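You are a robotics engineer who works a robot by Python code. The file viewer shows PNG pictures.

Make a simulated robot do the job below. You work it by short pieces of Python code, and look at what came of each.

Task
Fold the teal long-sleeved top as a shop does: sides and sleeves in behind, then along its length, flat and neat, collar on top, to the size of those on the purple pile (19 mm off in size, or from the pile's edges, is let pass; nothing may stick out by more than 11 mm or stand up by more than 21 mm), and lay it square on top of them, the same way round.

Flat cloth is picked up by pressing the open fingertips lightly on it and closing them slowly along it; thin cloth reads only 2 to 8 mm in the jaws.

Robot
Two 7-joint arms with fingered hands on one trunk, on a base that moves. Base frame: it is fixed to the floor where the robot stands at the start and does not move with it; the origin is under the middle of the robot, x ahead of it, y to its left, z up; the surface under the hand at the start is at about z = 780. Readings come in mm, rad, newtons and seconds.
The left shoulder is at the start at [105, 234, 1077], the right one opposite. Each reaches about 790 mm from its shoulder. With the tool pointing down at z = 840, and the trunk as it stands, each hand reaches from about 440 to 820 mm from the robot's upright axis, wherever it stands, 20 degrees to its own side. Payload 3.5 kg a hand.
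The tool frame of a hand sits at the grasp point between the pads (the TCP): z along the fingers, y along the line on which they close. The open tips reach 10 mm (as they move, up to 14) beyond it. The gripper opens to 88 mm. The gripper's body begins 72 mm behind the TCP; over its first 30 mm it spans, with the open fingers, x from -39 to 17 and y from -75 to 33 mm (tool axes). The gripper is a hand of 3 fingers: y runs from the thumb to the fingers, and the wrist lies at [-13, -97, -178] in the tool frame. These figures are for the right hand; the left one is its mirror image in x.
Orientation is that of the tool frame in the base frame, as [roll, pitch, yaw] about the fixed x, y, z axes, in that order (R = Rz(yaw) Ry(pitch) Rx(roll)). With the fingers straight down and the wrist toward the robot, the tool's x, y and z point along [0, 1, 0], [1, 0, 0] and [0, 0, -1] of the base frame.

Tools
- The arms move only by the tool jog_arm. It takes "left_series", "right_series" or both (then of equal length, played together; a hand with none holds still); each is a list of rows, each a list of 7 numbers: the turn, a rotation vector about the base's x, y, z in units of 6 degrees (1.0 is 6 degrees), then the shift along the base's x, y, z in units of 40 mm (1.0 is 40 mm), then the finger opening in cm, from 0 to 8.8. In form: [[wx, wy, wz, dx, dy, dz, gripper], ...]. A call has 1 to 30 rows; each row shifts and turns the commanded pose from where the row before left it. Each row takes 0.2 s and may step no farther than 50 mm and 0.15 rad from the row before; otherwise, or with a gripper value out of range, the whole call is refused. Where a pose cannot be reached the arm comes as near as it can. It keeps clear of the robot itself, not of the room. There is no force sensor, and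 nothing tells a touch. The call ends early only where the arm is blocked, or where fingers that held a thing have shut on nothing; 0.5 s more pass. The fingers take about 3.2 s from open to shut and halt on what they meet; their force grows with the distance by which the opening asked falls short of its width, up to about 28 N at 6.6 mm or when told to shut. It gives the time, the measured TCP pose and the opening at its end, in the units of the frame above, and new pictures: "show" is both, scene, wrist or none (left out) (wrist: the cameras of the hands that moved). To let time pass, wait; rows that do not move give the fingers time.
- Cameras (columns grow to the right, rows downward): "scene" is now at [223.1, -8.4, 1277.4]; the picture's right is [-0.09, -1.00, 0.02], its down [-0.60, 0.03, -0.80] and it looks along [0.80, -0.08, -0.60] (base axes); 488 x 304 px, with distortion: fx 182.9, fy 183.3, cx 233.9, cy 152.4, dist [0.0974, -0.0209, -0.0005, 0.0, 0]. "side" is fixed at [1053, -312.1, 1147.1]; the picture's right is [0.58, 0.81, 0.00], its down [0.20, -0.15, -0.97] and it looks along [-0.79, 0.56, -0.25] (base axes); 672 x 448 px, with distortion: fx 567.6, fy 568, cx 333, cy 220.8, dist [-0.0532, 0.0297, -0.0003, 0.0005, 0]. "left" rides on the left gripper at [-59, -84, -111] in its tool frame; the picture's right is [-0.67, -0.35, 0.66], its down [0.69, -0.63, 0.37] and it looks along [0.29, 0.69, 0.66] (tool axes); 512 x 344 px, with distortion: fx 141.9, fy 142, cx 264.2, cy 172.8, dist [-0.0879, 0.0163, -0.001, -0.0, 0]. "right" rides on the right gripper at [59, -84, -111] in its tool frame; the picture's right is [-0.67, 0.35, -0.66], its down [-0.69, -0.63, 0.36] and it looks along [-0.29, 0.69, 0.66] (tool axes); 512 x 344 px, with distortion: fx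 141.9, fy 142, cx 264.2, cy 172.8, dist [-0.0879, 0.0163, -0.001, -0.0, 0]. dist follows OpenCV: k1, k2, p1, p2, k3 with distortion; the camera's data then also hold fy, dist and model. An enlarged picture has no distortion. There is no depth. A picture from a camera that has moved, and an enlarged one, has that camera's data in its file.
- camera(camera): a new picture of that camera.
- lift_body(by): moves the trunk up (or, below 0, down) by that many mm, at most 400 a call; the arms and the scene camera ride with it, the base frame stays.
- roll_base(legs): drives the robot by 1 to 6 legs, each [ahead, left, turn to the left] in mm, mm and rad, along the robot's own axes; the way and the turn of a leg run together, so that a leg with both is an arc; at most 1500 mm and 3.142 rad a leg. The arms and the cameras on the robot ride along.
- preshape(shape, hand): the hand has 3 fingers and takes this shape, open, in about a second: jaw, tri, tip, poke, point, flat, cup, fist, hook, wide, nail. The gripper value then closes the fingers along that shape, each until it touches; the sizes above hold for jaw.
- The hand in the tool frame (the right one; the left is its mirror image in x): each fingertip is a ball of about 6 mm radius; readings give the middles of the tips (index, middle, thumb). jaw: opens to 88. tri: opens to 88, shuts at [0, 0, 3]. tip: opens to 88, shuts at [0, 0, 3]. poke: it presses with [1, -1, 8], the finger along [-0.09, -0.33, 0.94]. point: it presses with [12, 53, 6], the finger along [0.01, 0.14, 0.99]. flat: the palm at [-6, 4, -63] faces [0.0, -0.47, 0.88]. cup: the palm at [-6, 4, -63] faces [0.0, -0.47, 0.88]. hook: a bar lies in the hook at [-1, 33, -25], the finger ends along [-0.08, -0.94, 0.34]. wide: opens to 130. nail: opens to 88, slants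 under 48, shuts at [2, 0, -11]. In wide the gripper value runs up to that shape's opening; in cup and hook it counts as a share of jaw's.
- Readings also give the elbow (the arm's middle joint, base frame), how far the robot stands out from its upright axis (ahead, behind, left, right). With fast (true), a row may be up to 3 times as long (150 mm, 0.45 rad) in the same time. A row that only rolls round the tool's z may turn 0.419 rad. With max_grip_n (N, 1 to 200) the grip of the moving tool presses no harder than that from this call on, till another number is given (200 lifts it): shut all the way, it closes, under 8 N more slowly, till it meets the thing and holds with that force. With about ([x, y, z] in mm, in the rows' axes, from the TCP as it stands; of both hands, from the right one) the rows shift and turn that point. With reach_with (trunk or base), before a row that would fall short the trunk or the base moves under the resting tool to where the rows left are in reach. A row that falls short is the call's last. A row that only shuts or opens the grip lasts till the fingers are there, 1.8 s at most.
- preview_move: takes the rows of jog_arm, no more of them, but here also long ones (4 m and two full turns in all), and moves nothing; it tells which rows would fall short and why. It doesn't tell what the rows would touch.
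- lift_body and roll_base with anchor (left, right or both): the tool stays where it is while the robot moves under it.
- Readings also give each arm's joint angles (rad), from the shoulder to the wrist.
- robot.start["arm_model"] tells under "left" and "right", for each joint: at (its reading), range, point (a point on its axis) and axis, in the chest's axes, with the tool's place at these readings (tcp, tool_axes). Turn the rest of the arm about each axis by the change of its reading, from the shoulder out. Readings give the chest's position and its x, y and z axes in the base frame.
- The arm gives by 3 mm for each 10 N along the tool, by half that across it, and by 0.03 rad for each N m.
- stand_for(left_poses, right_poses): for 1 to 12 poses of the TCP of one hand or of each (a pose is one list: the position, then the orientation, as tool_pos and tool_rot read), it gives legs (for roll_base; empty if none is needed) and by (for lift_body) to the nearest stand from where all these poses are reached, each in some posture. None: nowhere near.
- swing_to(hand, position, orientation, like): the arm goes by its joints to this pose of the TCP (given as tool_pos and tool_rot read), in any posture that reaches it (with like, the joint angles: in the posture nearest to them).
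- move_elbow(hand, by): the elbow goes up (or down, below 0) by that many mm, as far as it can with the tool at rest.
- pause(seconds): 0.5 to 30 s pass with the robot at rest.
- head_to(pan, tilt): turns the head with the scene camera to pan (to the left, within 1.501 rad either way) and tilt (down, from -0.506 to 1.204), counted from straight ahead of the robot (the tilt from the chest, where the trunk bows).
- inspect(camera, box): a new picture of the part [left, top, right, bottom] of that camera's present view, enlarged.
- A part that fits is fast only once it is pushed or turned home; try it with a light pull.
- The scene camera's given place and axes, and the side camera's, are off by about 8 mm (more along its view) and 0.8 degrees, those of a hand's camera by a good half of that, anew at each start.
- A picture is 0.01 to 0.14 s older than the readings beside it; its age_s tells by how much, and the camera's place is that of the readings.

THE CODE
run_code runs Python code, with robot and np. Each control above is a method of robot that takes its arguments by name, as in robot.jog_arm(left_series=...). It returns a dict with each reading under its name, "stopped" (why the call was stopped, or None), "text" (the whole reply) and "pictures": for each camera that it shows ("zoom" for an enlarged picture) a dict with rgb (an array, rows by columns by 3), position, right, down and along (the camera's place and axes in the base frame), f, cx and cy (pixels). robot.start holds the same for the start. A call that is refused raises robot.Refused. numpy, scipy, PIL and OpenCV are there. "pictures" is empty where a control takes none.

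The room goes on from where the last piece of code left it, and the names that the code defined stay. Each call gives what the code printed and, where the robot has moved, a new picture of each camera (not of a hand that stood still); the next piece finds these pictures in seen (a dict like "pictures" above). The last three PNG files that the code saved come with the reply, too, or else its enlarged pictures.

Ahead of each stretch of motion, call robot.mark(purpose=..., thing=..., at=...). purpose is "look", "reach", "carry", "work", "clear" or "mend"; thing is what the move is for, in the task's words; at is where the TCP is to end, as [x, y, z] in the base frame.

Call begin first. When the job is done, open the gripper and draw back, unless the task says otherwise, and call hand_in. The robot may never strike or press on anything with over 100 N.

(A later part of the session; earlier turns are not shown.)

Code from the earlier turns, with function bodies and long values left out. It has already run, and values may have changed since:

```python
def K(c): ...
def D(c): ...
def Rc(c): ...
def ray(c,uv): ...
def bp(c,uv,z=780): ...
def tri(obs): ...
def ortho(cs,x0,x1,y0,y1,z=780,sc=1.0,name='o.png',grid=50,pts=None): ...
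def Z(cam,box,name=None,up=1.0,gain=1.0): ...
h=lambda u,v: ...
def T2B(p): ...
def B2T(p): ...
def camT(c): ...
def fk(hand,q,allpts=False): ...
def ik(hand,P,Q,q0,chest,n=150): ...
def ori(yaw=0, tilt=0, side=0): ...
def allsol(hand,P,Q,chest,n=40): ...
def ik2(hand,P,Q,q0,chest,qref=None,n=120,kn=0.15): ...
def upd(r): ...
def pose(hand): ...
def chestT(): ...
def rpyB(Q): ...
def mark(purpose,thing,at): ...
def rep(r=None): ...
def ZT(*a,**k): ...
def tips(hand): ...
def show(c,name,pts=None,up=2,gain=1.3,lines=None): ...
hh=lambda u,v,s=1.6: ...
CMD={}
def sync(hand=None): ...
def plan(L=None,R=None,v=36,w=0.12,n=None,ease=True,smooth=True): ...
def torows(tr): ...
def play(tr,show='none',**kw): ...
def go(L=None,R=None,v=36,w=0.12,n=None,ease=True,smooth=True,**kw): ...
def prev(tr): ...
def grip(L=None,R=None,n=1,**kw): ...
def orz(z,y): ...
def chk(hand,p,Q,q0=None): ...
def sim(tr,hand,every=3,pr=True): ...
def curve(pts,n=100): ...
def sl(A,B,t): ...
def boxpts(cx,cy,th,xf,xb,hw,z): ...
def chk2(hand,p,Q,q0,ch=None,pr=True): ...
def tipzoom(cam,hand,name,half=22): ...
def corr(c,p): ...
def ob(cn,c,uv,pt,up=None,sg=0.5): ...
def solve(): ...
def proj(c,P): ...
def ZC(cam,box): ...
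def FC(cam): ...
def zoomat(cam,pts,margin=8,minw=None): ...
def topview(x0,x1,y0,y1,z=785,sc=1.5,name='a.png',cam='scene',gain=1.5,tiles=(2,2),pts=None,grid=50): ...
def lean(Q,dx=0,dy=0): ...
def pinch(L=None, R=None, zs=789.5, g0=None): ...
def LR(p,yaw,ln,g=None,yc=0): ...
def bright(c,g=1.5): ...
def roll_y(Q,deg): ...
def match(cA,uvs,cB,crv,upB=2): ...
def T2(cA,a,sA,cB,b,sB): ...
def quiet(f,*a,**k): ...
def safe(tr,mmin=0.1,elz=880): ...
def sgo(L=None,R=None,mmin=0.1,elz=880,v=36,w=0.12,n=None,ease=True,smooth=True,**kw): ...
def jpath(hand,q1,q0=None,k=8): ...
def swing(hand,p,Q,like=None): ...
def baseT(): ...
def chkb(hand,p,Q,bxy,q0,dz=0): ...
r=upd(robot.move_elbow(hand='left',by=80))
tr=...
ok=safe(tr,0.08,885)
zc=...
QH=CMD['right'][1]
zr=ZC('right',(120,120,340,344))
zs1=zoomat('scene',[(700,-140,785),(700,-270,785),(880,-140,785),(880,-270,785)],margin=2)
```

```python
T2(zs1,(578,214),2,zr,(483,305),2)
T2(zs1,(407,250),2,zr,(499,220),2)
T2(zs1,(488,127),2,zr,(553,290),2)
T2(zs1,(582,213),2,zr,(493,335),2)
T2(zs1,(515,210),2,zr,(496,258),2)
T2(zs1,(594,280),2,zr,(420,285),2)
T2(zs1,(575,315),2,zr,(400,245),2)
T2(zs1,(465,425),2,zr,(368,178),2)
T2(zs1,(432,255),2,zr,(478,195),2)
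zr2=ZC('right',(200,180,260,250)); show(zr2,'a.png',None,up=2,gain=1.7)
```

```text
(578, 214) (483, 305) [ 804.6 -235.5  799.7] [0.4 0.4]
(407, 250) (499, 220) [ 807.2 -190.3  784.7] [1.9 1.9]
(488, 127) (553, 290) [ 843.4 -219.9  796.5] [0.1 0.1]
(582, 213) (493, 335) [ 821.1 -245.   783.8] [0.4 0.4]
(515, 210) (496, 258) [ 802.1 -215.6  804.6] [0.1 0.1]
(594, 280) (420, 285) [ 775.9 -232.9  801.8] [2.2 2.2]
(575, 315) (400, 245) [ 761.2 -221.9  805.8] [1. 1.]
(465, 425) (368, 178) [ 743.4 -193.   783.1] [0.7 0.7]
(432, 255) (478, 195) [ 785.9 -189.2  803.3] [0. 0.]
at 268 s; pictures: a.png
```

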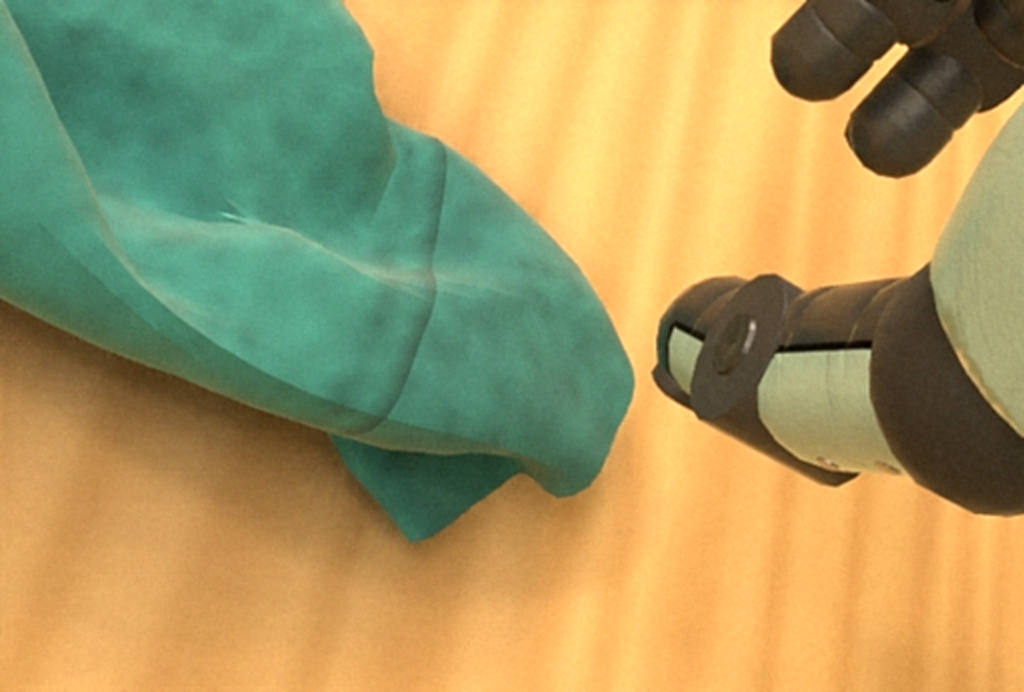

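```python
QC=ori(78)
sgo(R=[((795,-229,822),QC,2.8),((793,-229.5,792),QC,2.8)],v=[20,11])
print(tips('right'))
zr=ZC('right',(200,140,320,250)); show(zr,'a.png',None,up=2,gain=1.7)
zs1=zoomat('scene',[(700,-140,785),(700,-270,785),(880,-140,785),(880,-270,785)],margin=2); show(zs1,'b.png',None,up=2,gain=1.7)
```

```text
right max ep 0.0 er 0.000 min margin 0.55 min elbow z 991 end q [ 1.31  0.81 -0.86  0.86  2.28 -1.5  -0.78] el [ 503. -373.  991.]
rows 7 OK
right at [ 792.7 -227.2  792.5] err [-0.3  2.3  0.5] 0.006 w 26.7 t 273.1
[[ 791.94 -208.29  789.51]
 [ 805.56 -210.61  789.28]
 [ 788.92 -246.62  790.97]]
at 273 s; pictures: scene, right, side, a.png, b.png
```

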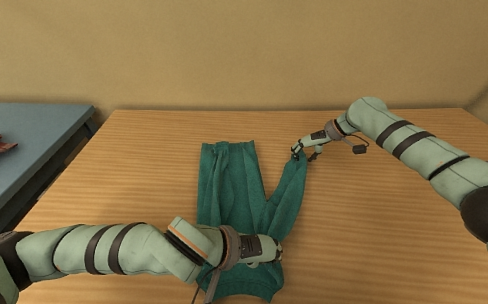

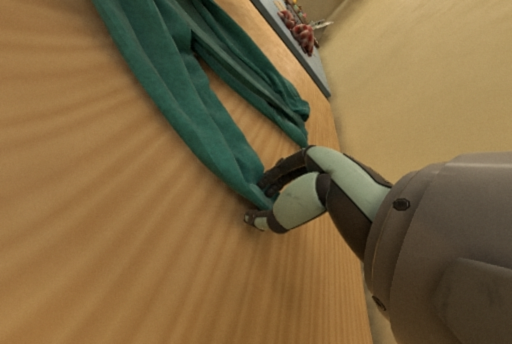

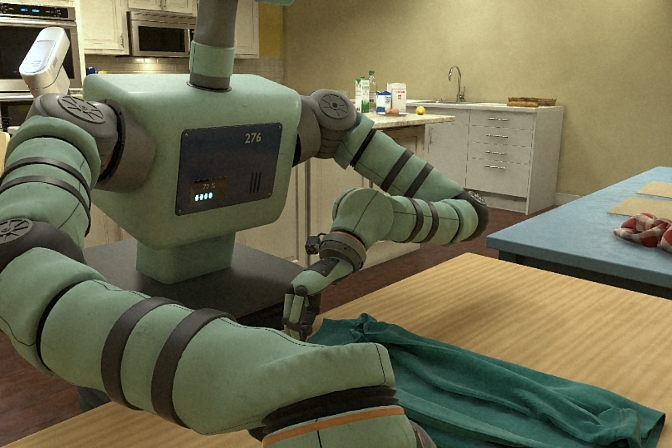

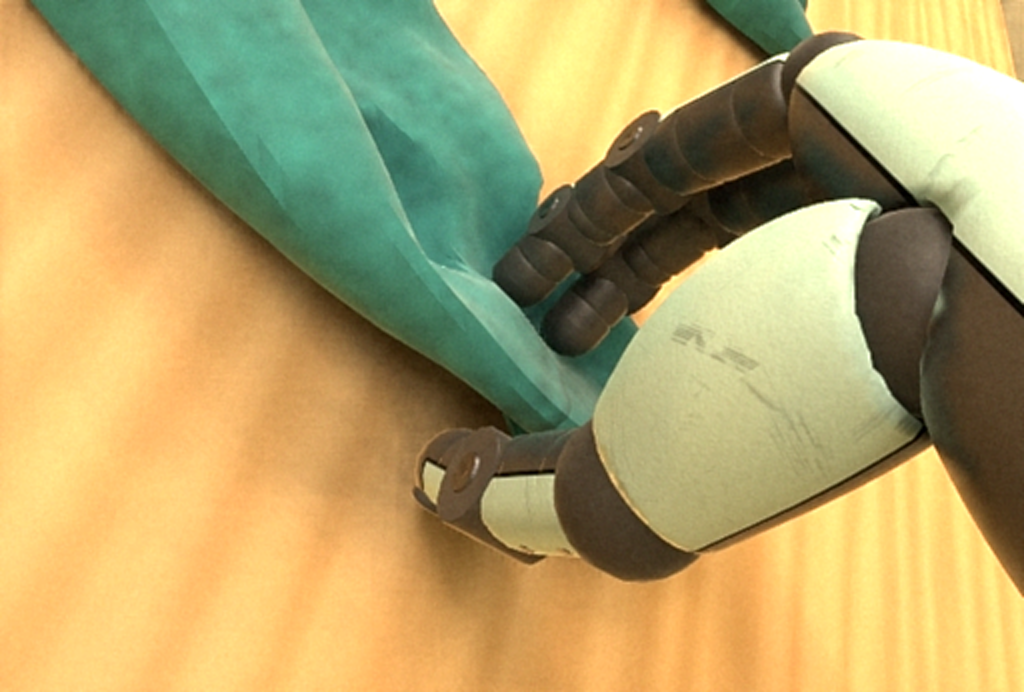

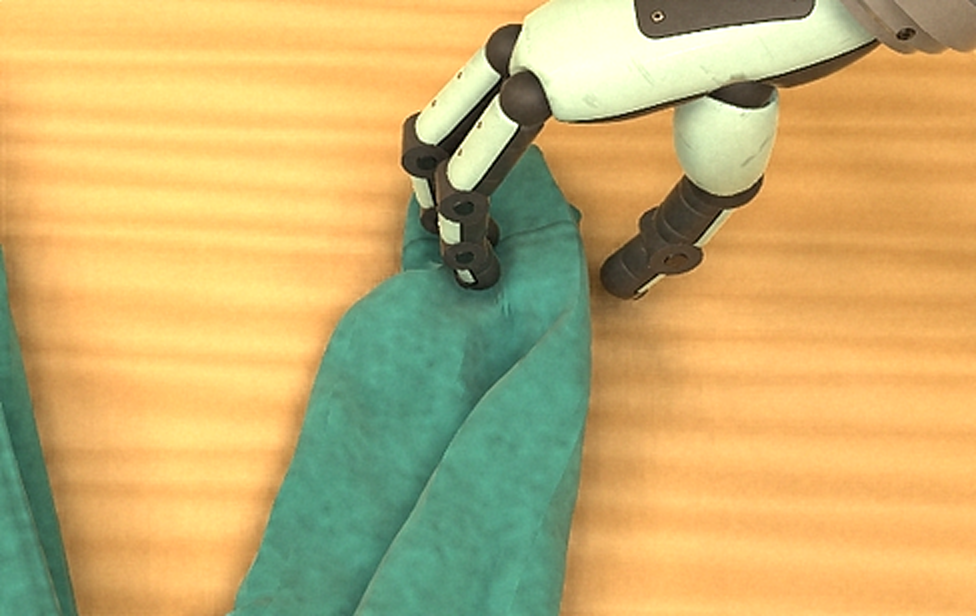

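```python
go(R=[((794,-222,790.5),QC,0.0)],n=6,ease=False)
pinch(R=1)
mark('work','right sleeve of the teal top',(830,-45,806))
sgo(R=[((788,-214,850),QC,0),((755,-130,975),lean(ori(82),5,0),0),((735,10,1020),lean(ori(90),5,8),0)],v=[20,32,34])
zr=FC('right'); show(zr,'a.png',None,up=2,gain=1.7)
zc=FC('side'); show(zc,'b.png',None,up=1.6)
topview(400,920,-280,280,z=786,sc=2,name='c.png',gain=1.7)
```

```text
right at [ 794.3 -218.6  792.5] err [0.3 3.4 2. ] 0.006 w 0.0 t 274.7
grip {'right_series': 0.0} None t 275.4
right max ep 0.0 er 0.000 min margin 0.54 min elbow z 995 end q [ 1.7   0.66 -0.85  1.23  2.28 -1.52 -0.25] el [ 540. -300. 1082.]
rows 14 OK
right at [ 735.    13.3 1019.7] err [-0.   3.3 -0.3] 0.002 w 0.0 t 278.9
at 280 s; pictures: scene, right, side, a.png, b.png, c.png
```

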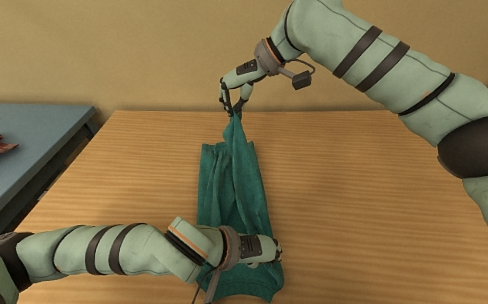

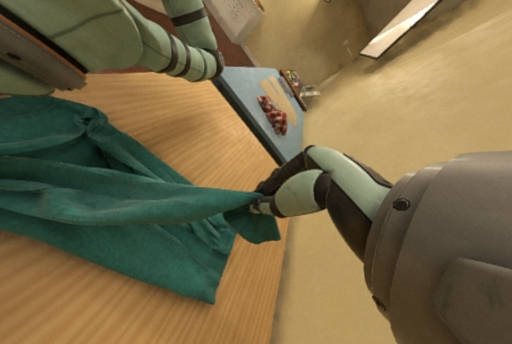

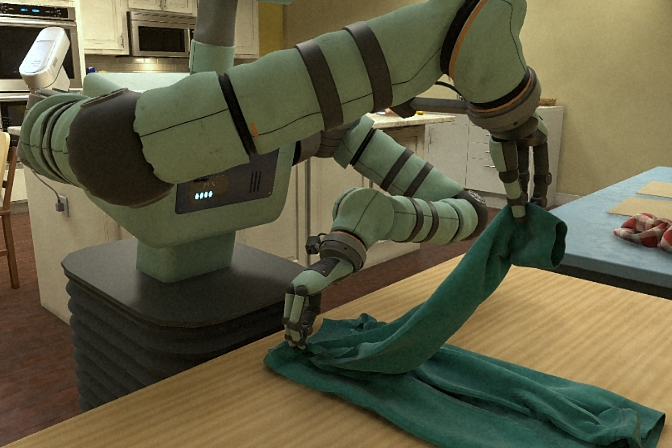

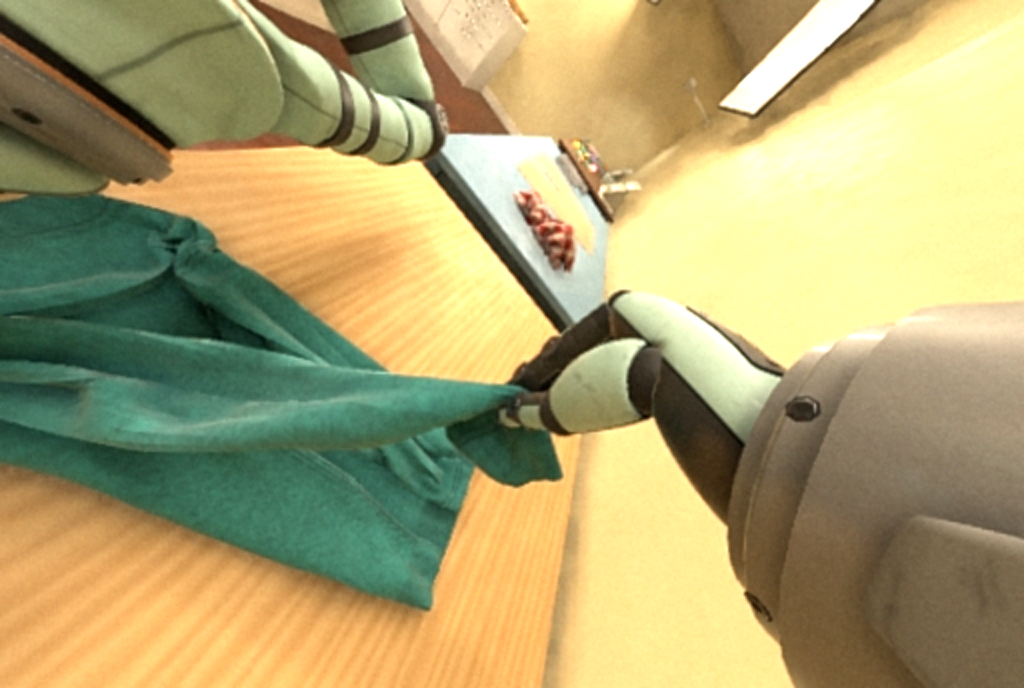

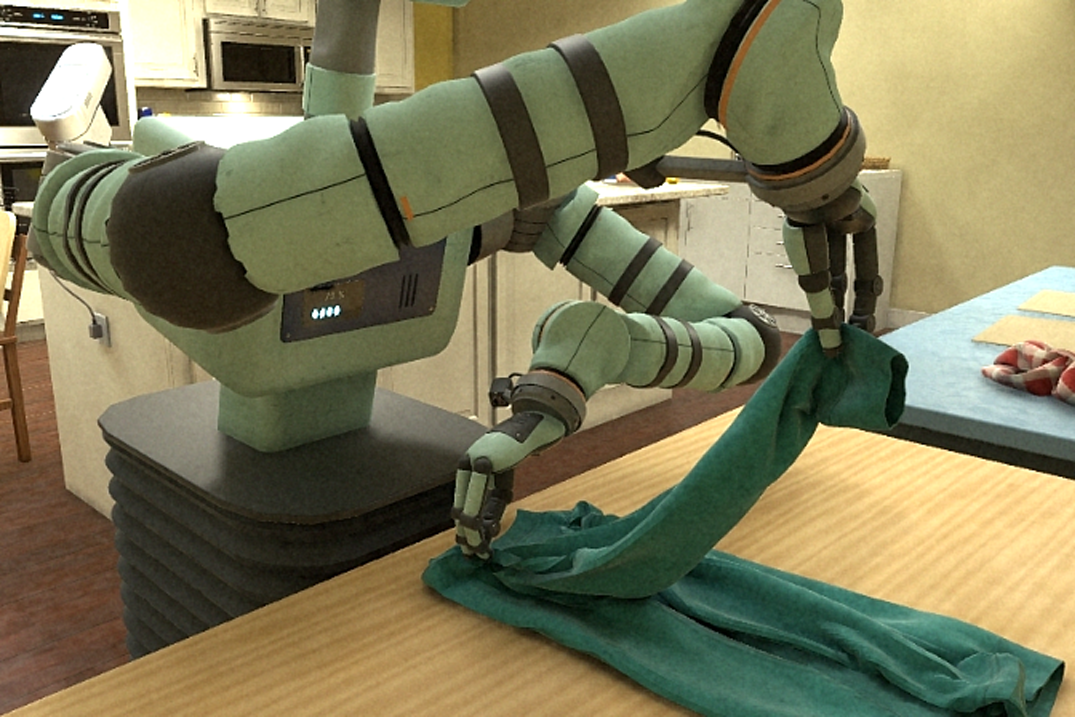

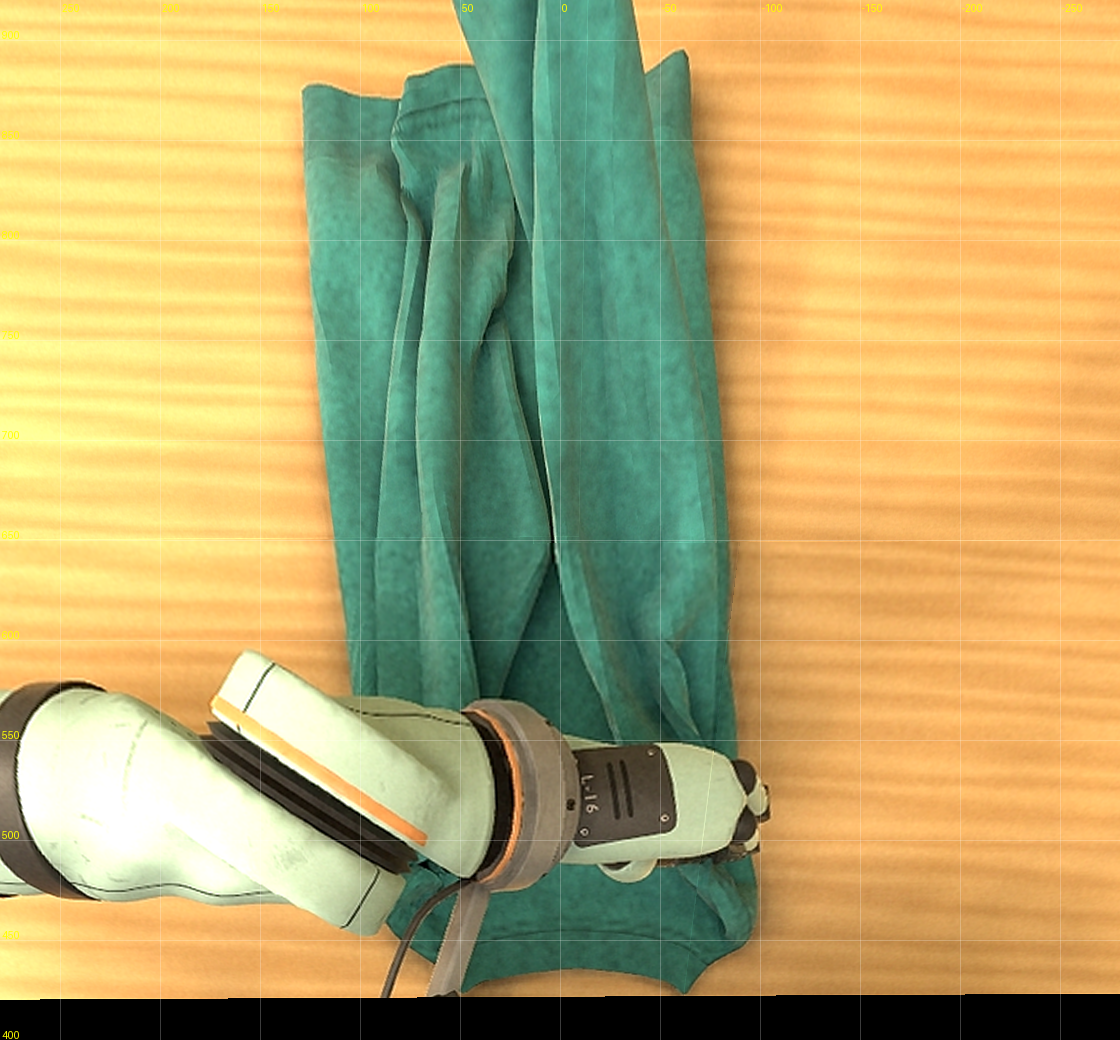

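```python
zc=zoomat('side',[(450,-110,785),(450,20,790),(760,-100,785),(700,20,900)],margin=4); show(zc,'a.png',None,up=1.6,gain=1.8)
zl=ZC('left',(120,150,340,344)); show(zl,'b.png',None,up=2,gain=1.9)
zc2=zoomat('side',[(700,10,950),(800,10,1050),(700,10,1050),(800,10,950)],margin=4); show(zc2,'c.png',None,up=1.4,gain=1.8)
```

```text
at 280 s; pictures: a.png, b.png, c.png
```

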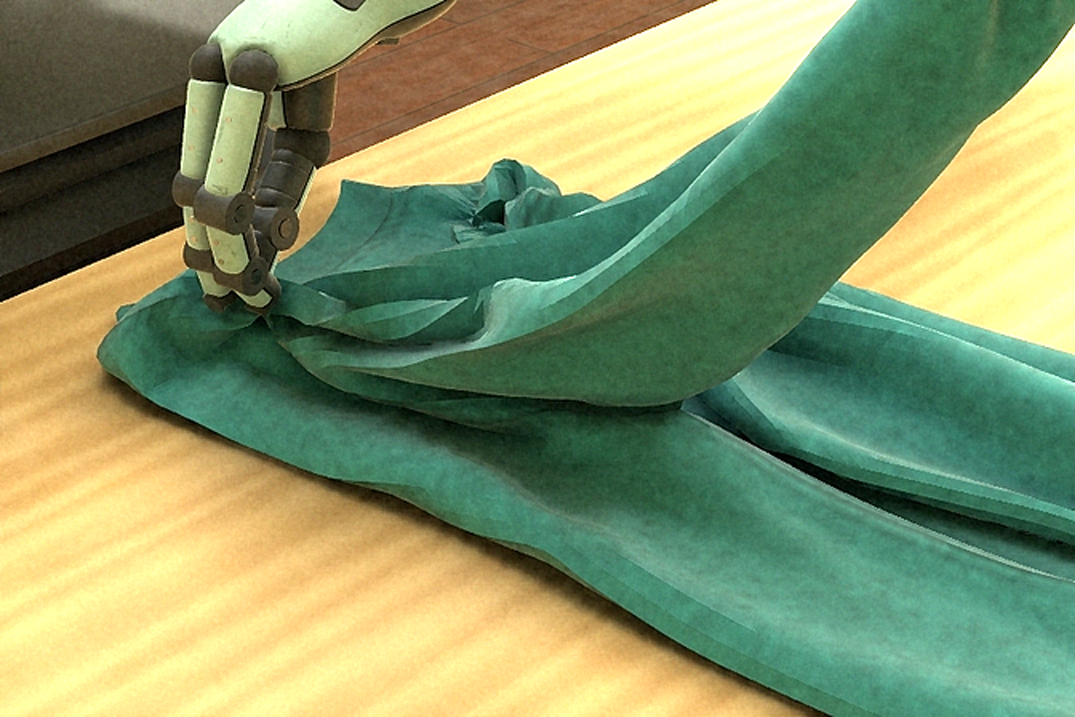

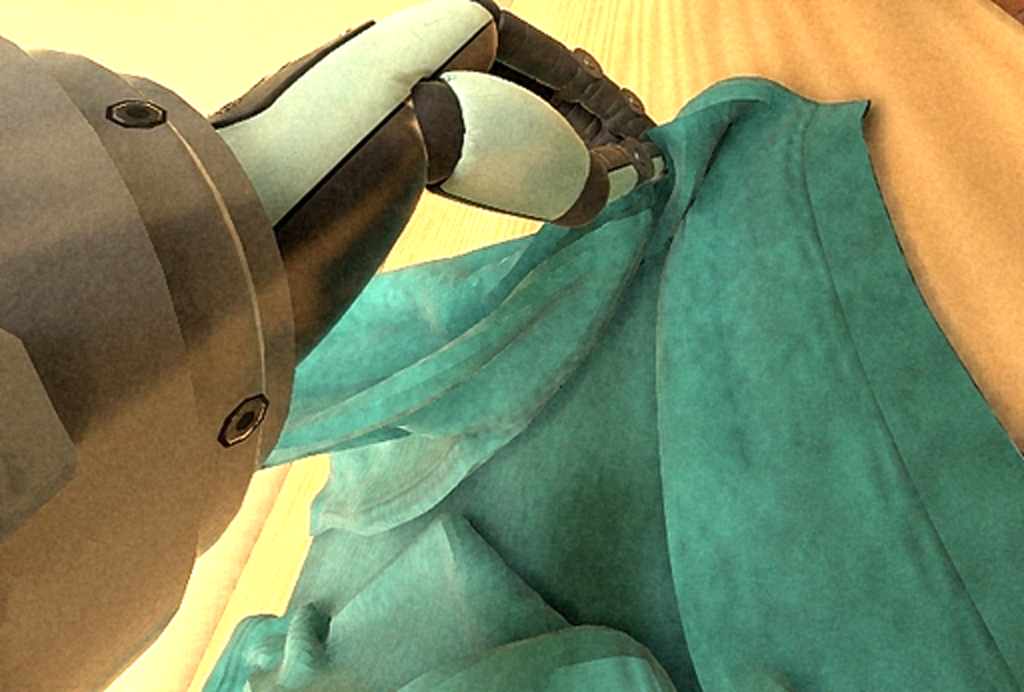

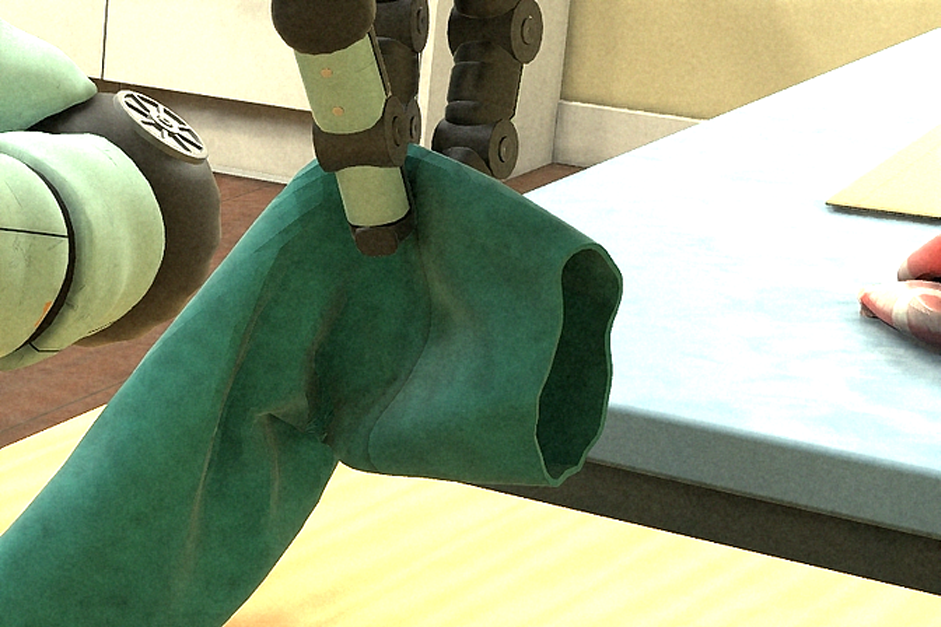

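```python
sgo(R=[((792,8,940),lean(ori(88),8,10),0),((824,2,868),lean(ori(88),12,16),0),((829,-20,835),lean(ori(88),12,24),0),((824,-40,812),lean(ori(88),12,30),0)],v=[28,22,14,11])
zr=FC('right'); show(zr,'a.png',None,up=2,gain=1.7)
zc=zoomat('side',[(440,103,795),(440,-150,790),(900,130,790),(700,-150,790),(800,-40,850)],margin=4); show(zc,'b.png',None,up=1.6,gain=1.6)
topview(400,920,-280,280,z=790,sc=2,name='c.png',gain=1.7)
```

```text
right max ep 0.0 er 0.000 min margin 0.55 min elbow z 947 end q [ 1.28  0.42 -0.53  0.65  2.32 -1.3  -1.23] el [ 517. -273.  947.]
rows 15 OK
right at [823.9 -37.6 811.2] err [-0.1  2.4 -0.8] 0.007 w 0.0 t 283.8
at 284 s; pictures: scene, right, side, a.png, b.png, c.png
```

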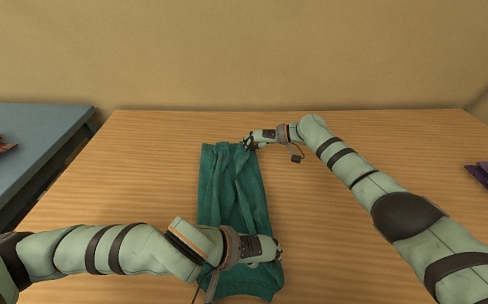

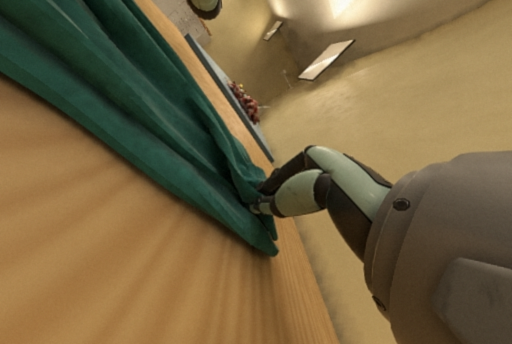

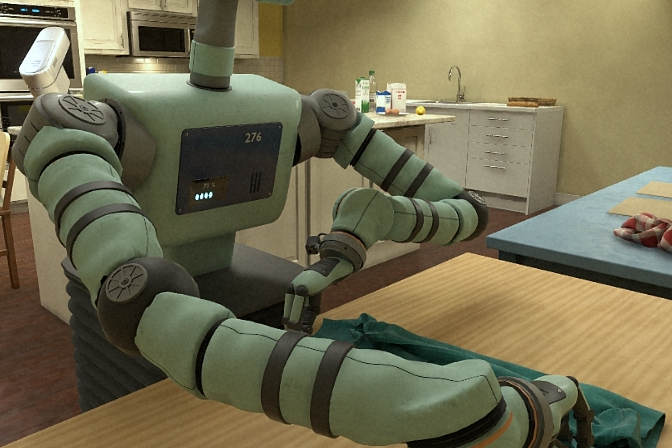

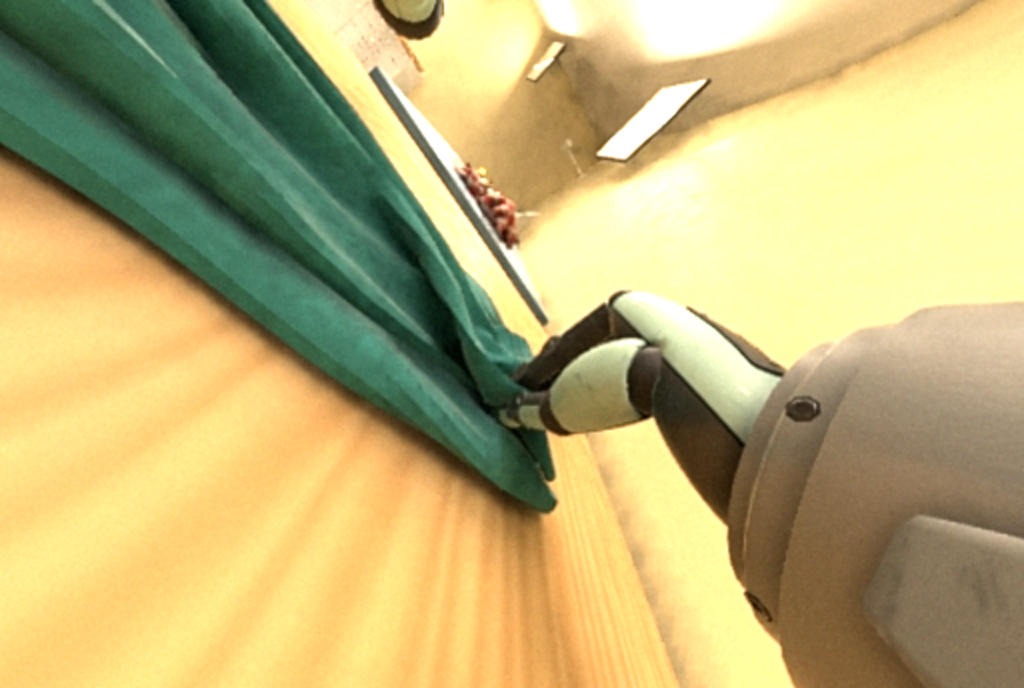

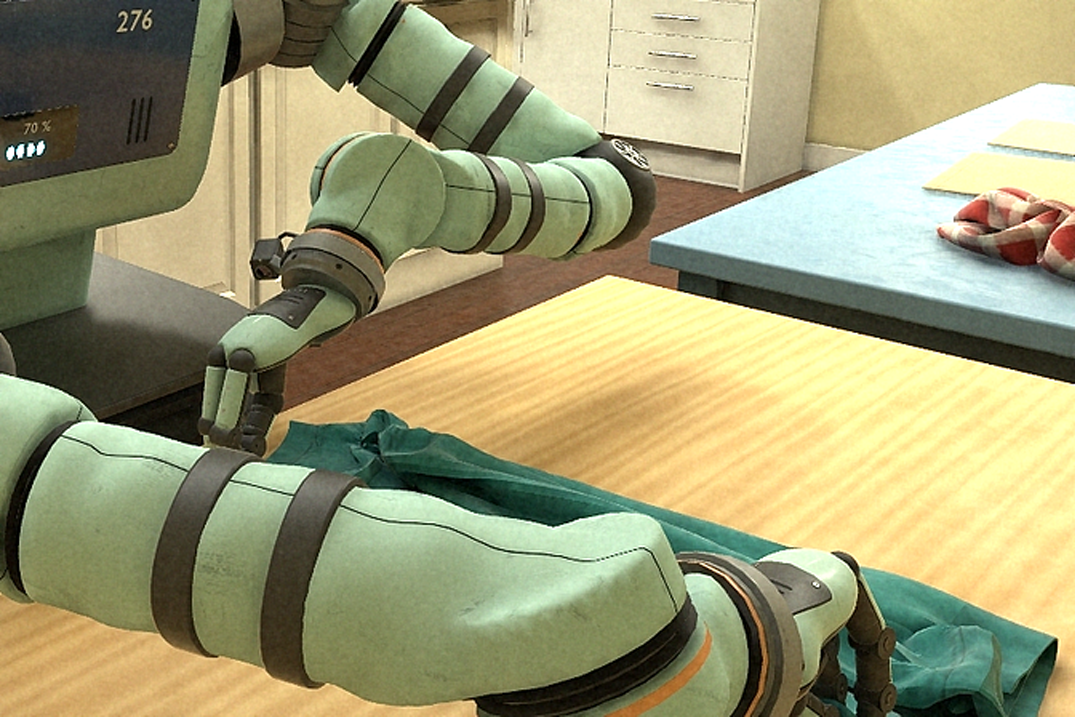

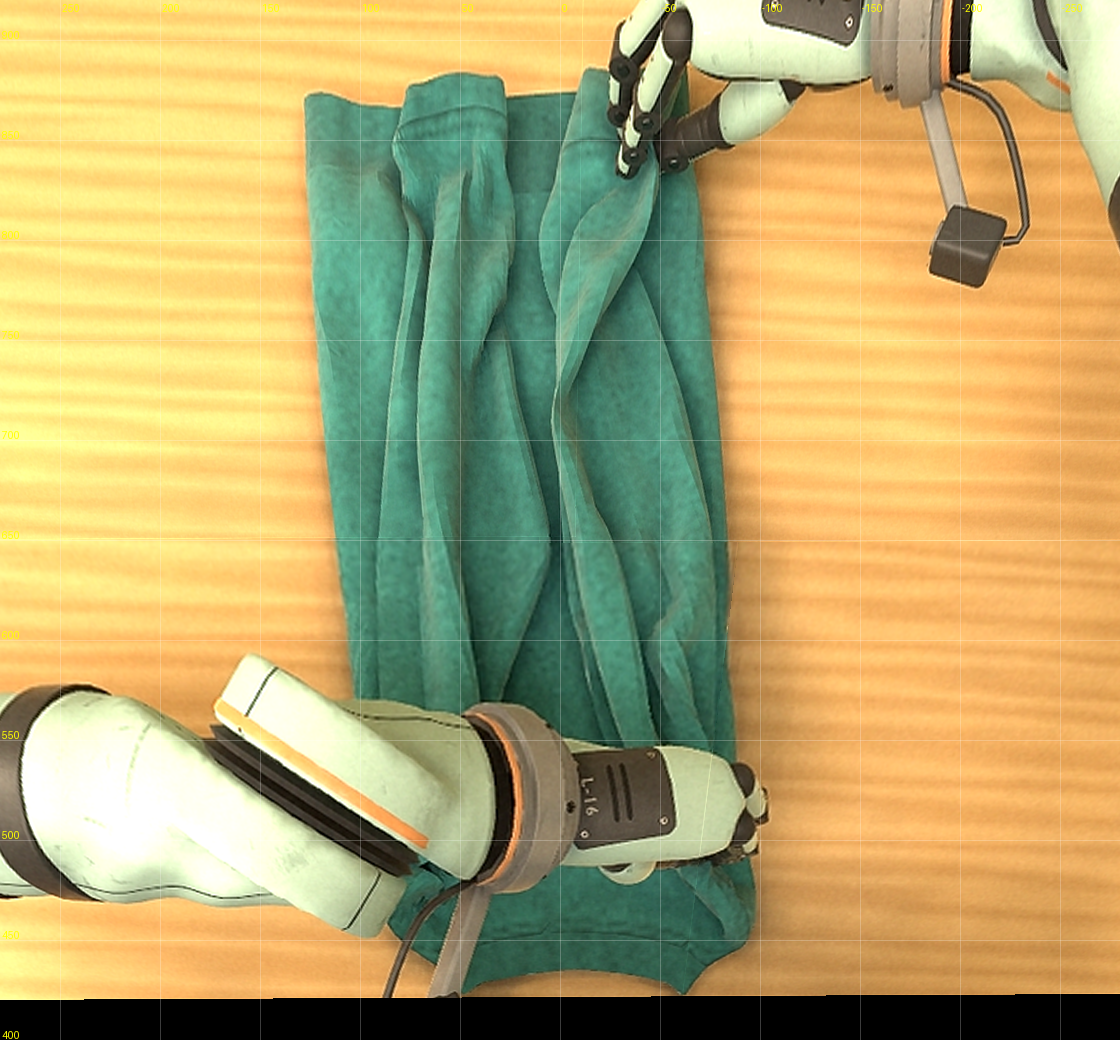

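```python
zs1=zoomat('scene',[(540,30,790),(540,-100,790),(890,40,790),(890,-90,790)],margin=2); show(zs1,'a.png',None,up=2,gain=1.9)
topview(540,900,-110,50,z=800,sc=3.2,name='c.png',gain=2.0,tiles=(3,1),grid=25)
zr=ZC('right',(0,0,300,260)); show(zr,'b.png',None,up=2,gain=2.0)
```

```text
at 284 s; pictures: a.png, c.png, b.png
```

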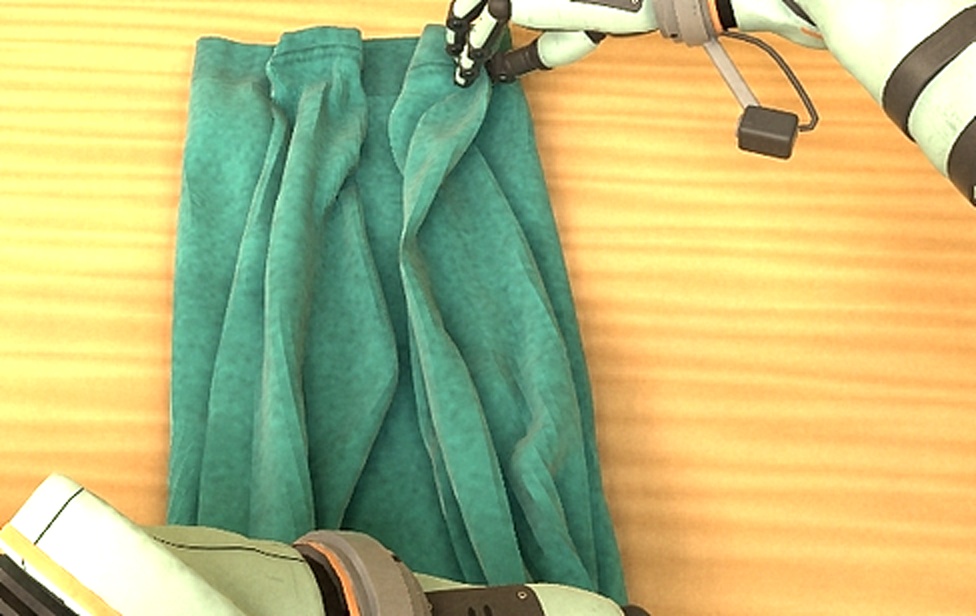

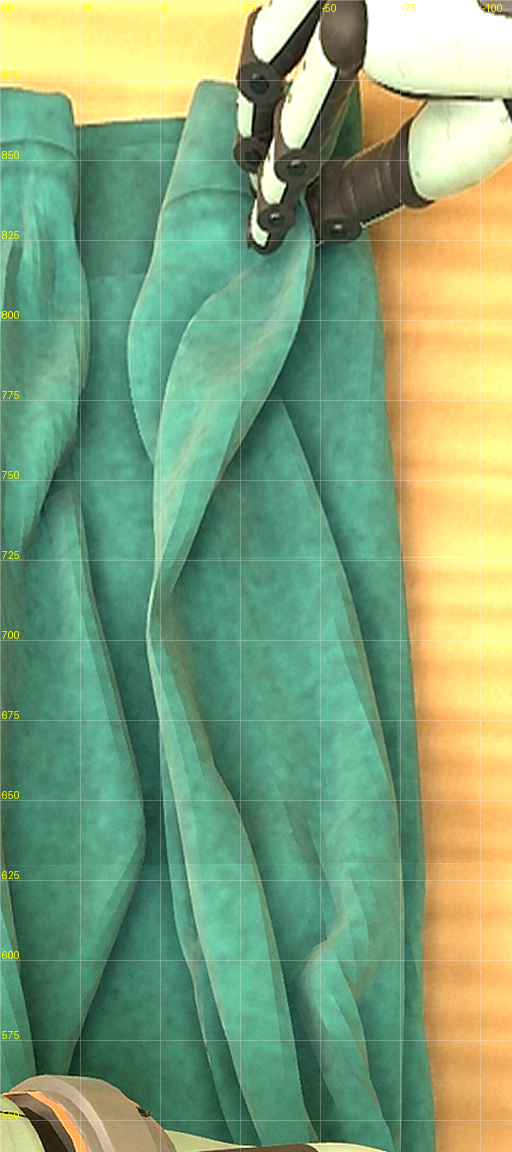

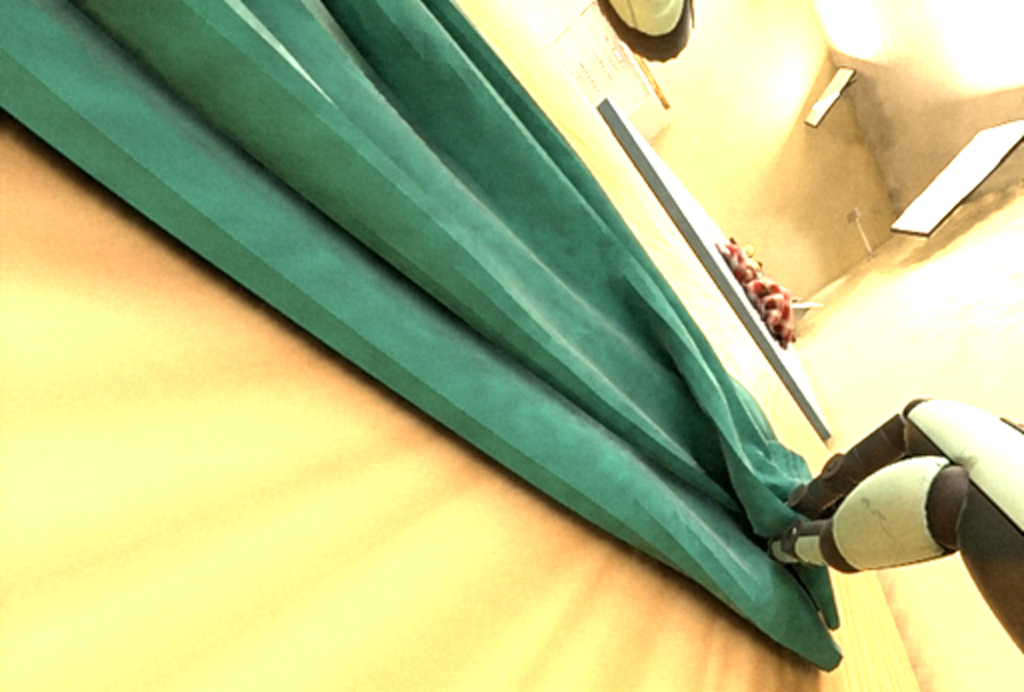

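```python
mark('work','right sleeve of the teal top',(822,10,812))
sgo(R=[((826,-46,842),lean(ori(88),12,14),0),((827,-42,862),lean(ori(86),12,0),0),((827,-14,842),lean(ori(86),12,-16),0),((822,10,814),lean(ori(86),14,-27),0)],v=[14,12,12,12],w=0.12)
zr=FC('right'); show(zr,'a.png',None,up=2,gain=1.7)
zc=zoomat('side',[(440,103,795),(440,-150,790),(900,130,790),(700,-150,790),(800,-40,850)],margin=4); show(zc,'b.png',None,up=1.6,gain=1.6)
topview(400,920,-280,280,z=790,sc=2,name='c.png',gain=1.7)
```

```text
right max ep 0.9 er 0.002 min margin 0.16 min elbow z 954 end q [ 1.77  0.03 -1.15  0.2   1.84 -1.39 -0.75] el [ 522. -113. 1045.]
rows 12 OK
right at [823.5  14.4 814. ] err [1.5 4.4 0. ] 0.003 w 0.0 t 286.7
at 287 s; pictures: scene, right, side, a.png, b.png, c.png
```

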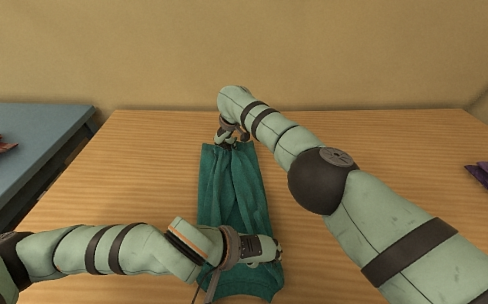

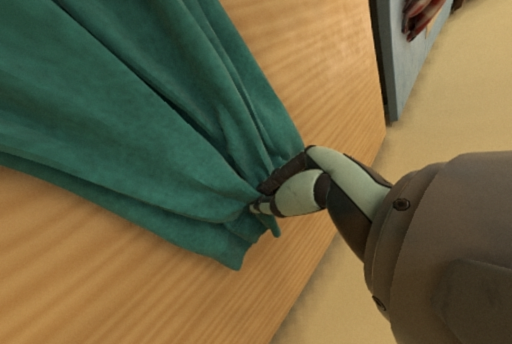

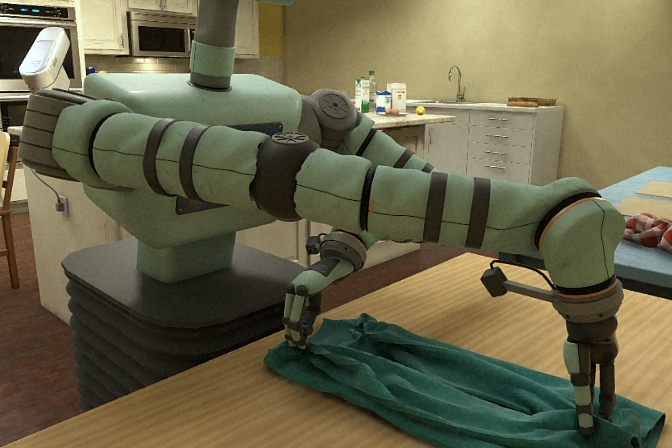

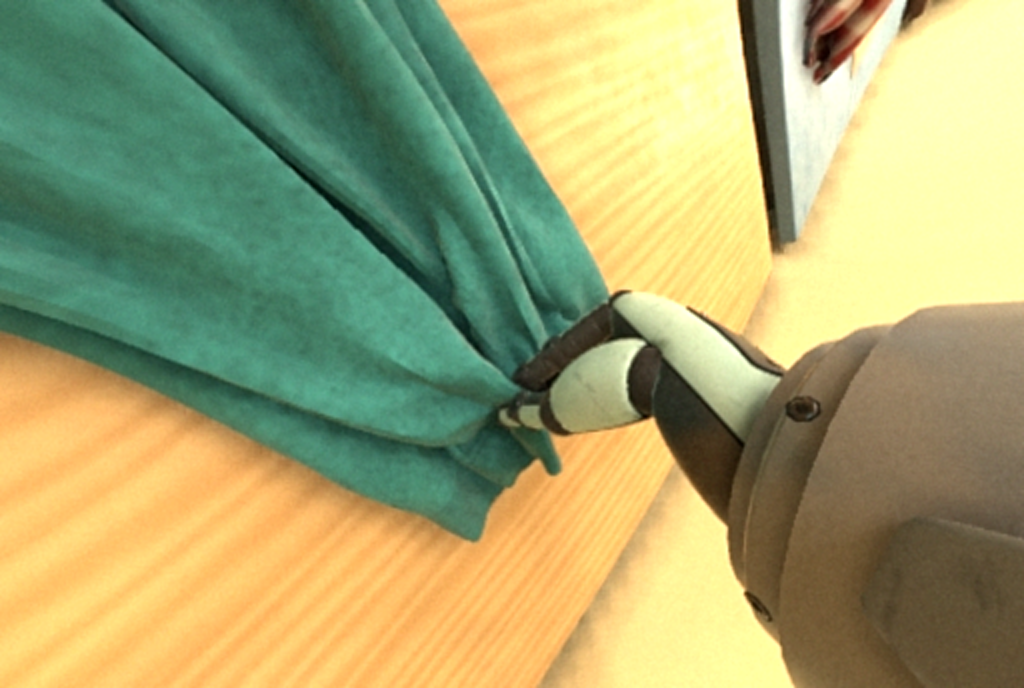

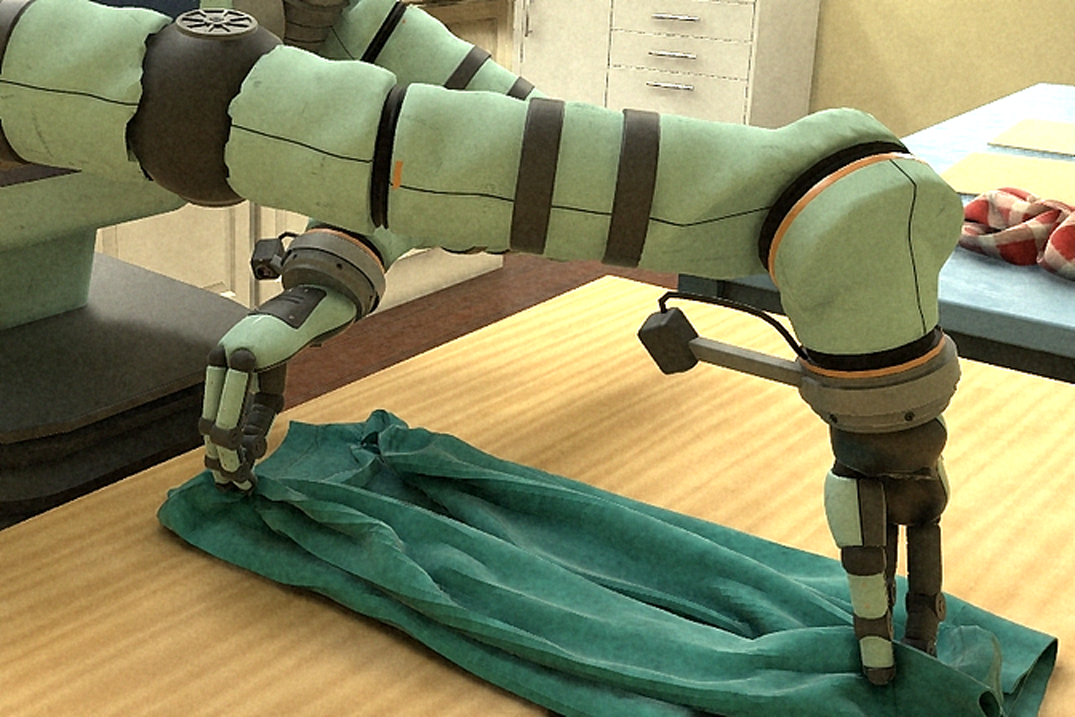

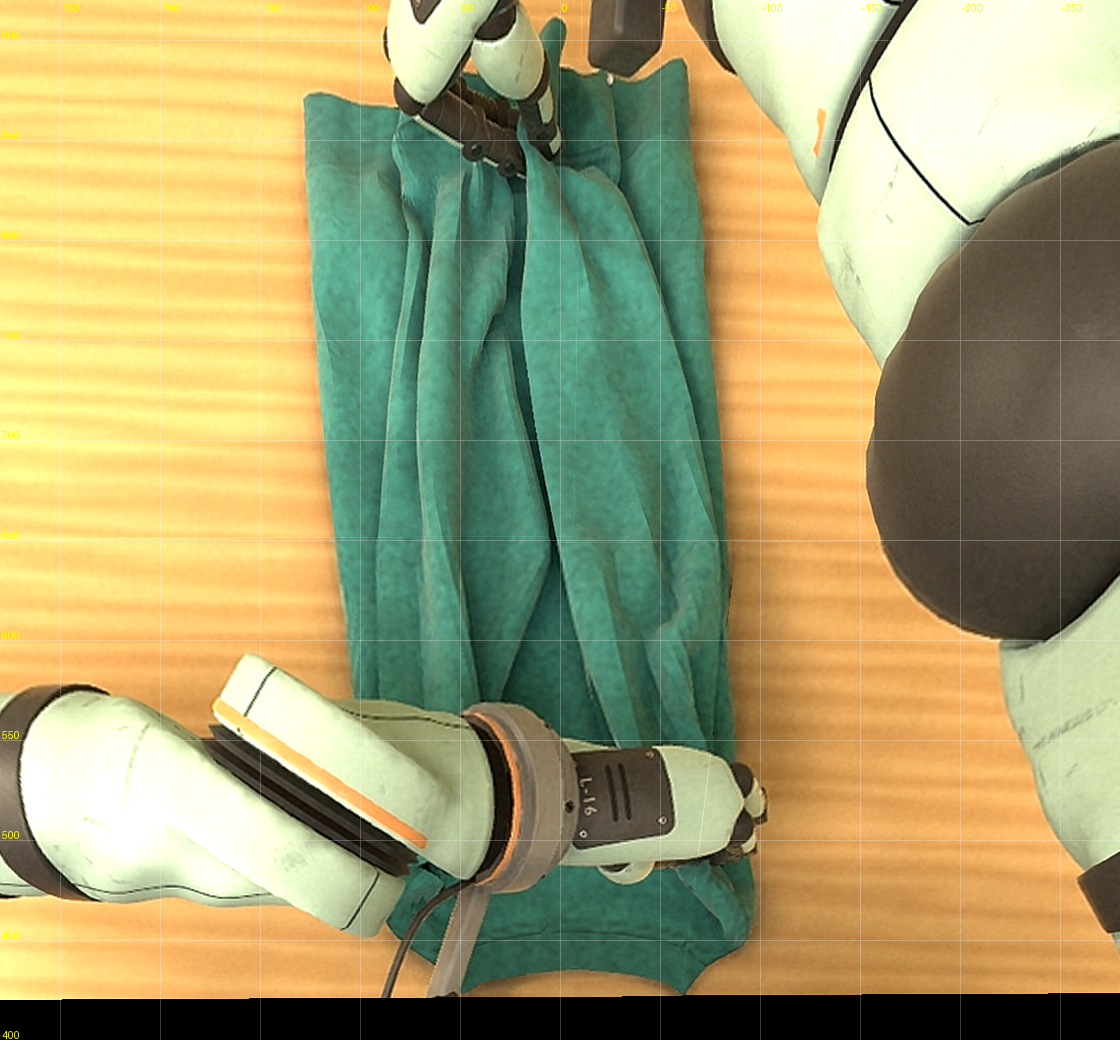

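```python
QL_=CMD['left'][1];QR_=CMD['right'][1]
sgo(L=[((489,-60,808),QL_,0)],R=[((818,12,807),lean(ori(86),15,-26),0)],n=2,ease=False)
mark('clear','right sleeve and shoulder of the teal top',(600,170,900))
grip(L=1.8,R=1.8)
sgo(L=[((488,-53,826),QL_,2.0),((500,-30,868),lean(ori(-80),3,-6),2.4),((600,170,900),ori(-65),3.0)],
    R=[((813,20,824),lean(ori(86),15,-25),2.0),((800,15,866),lean(ori(84),13,-16),2.4),((600,-200,900),ori(65),3.0)],v=[10,22,42],elz=890)
zc=zoomat('side',[(440,103,795),(440,-150,790),(900,130,790),(700,-150,790),(800,-40,850)],margin=4); show(zc,'b.png',None,up=1.6,gain=1.6)
topview(400,920,-200,200,z=790,sc=2.2,name='c.png',gain=1.7)
```

```text
left max ep 0.0 er 0.000 min margin 0.23 min elbow z 903 end q [ 1.03  0.7  -1.1   2.28  0.98 -1.02  0.6 ] el [460. 369. 903.]
right max ep 0.0 er 0.000 min margin 0.33 min elbow z 1033 end q [ 1.71  0.15 -1.16  0.46  1.78 -1.38 -0.62] el [ 533. -148. 1033.]
rows 2 OK
left at [488.5 -58.6 807.8] err [-0.5  1.4 -0.2] 0.005 w 1.4 t 288.5
right at [817.8  13.8 807. ] err [-0.2  1.8  0. ] 0.001 w 0.0 t 288.5
grip {'left_series': 19.2, 'right_series': 19.4} None t 289.8
left max ep 0.0 er 0.000 min margin 0.18 min elbow z 904 end q [ 1.19  1.38 -0.83  2.15  1.97 -1.14  0.2 ] el [ 401.  495. 1064.]
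right max ep 0.0 er 0.000 min margin 0.37 min elbow z 1035 end q [ 1.21  1.51 -0.91  2.14  2.07 -1.04  0.02] el [ 377. -505. 1090.]
rows 16 OK
left at [600.  170.  899.3] err [-0.   0.  -0.7] 0.006 w 30.0 t 294.5
right at [ 600.  -197.7  899.6] err [-0.   2.3 -0.4] 0.005 w 29.4 t 294.5
at 294 s; pictures: scene, right, left, side, b.png, c.png
```

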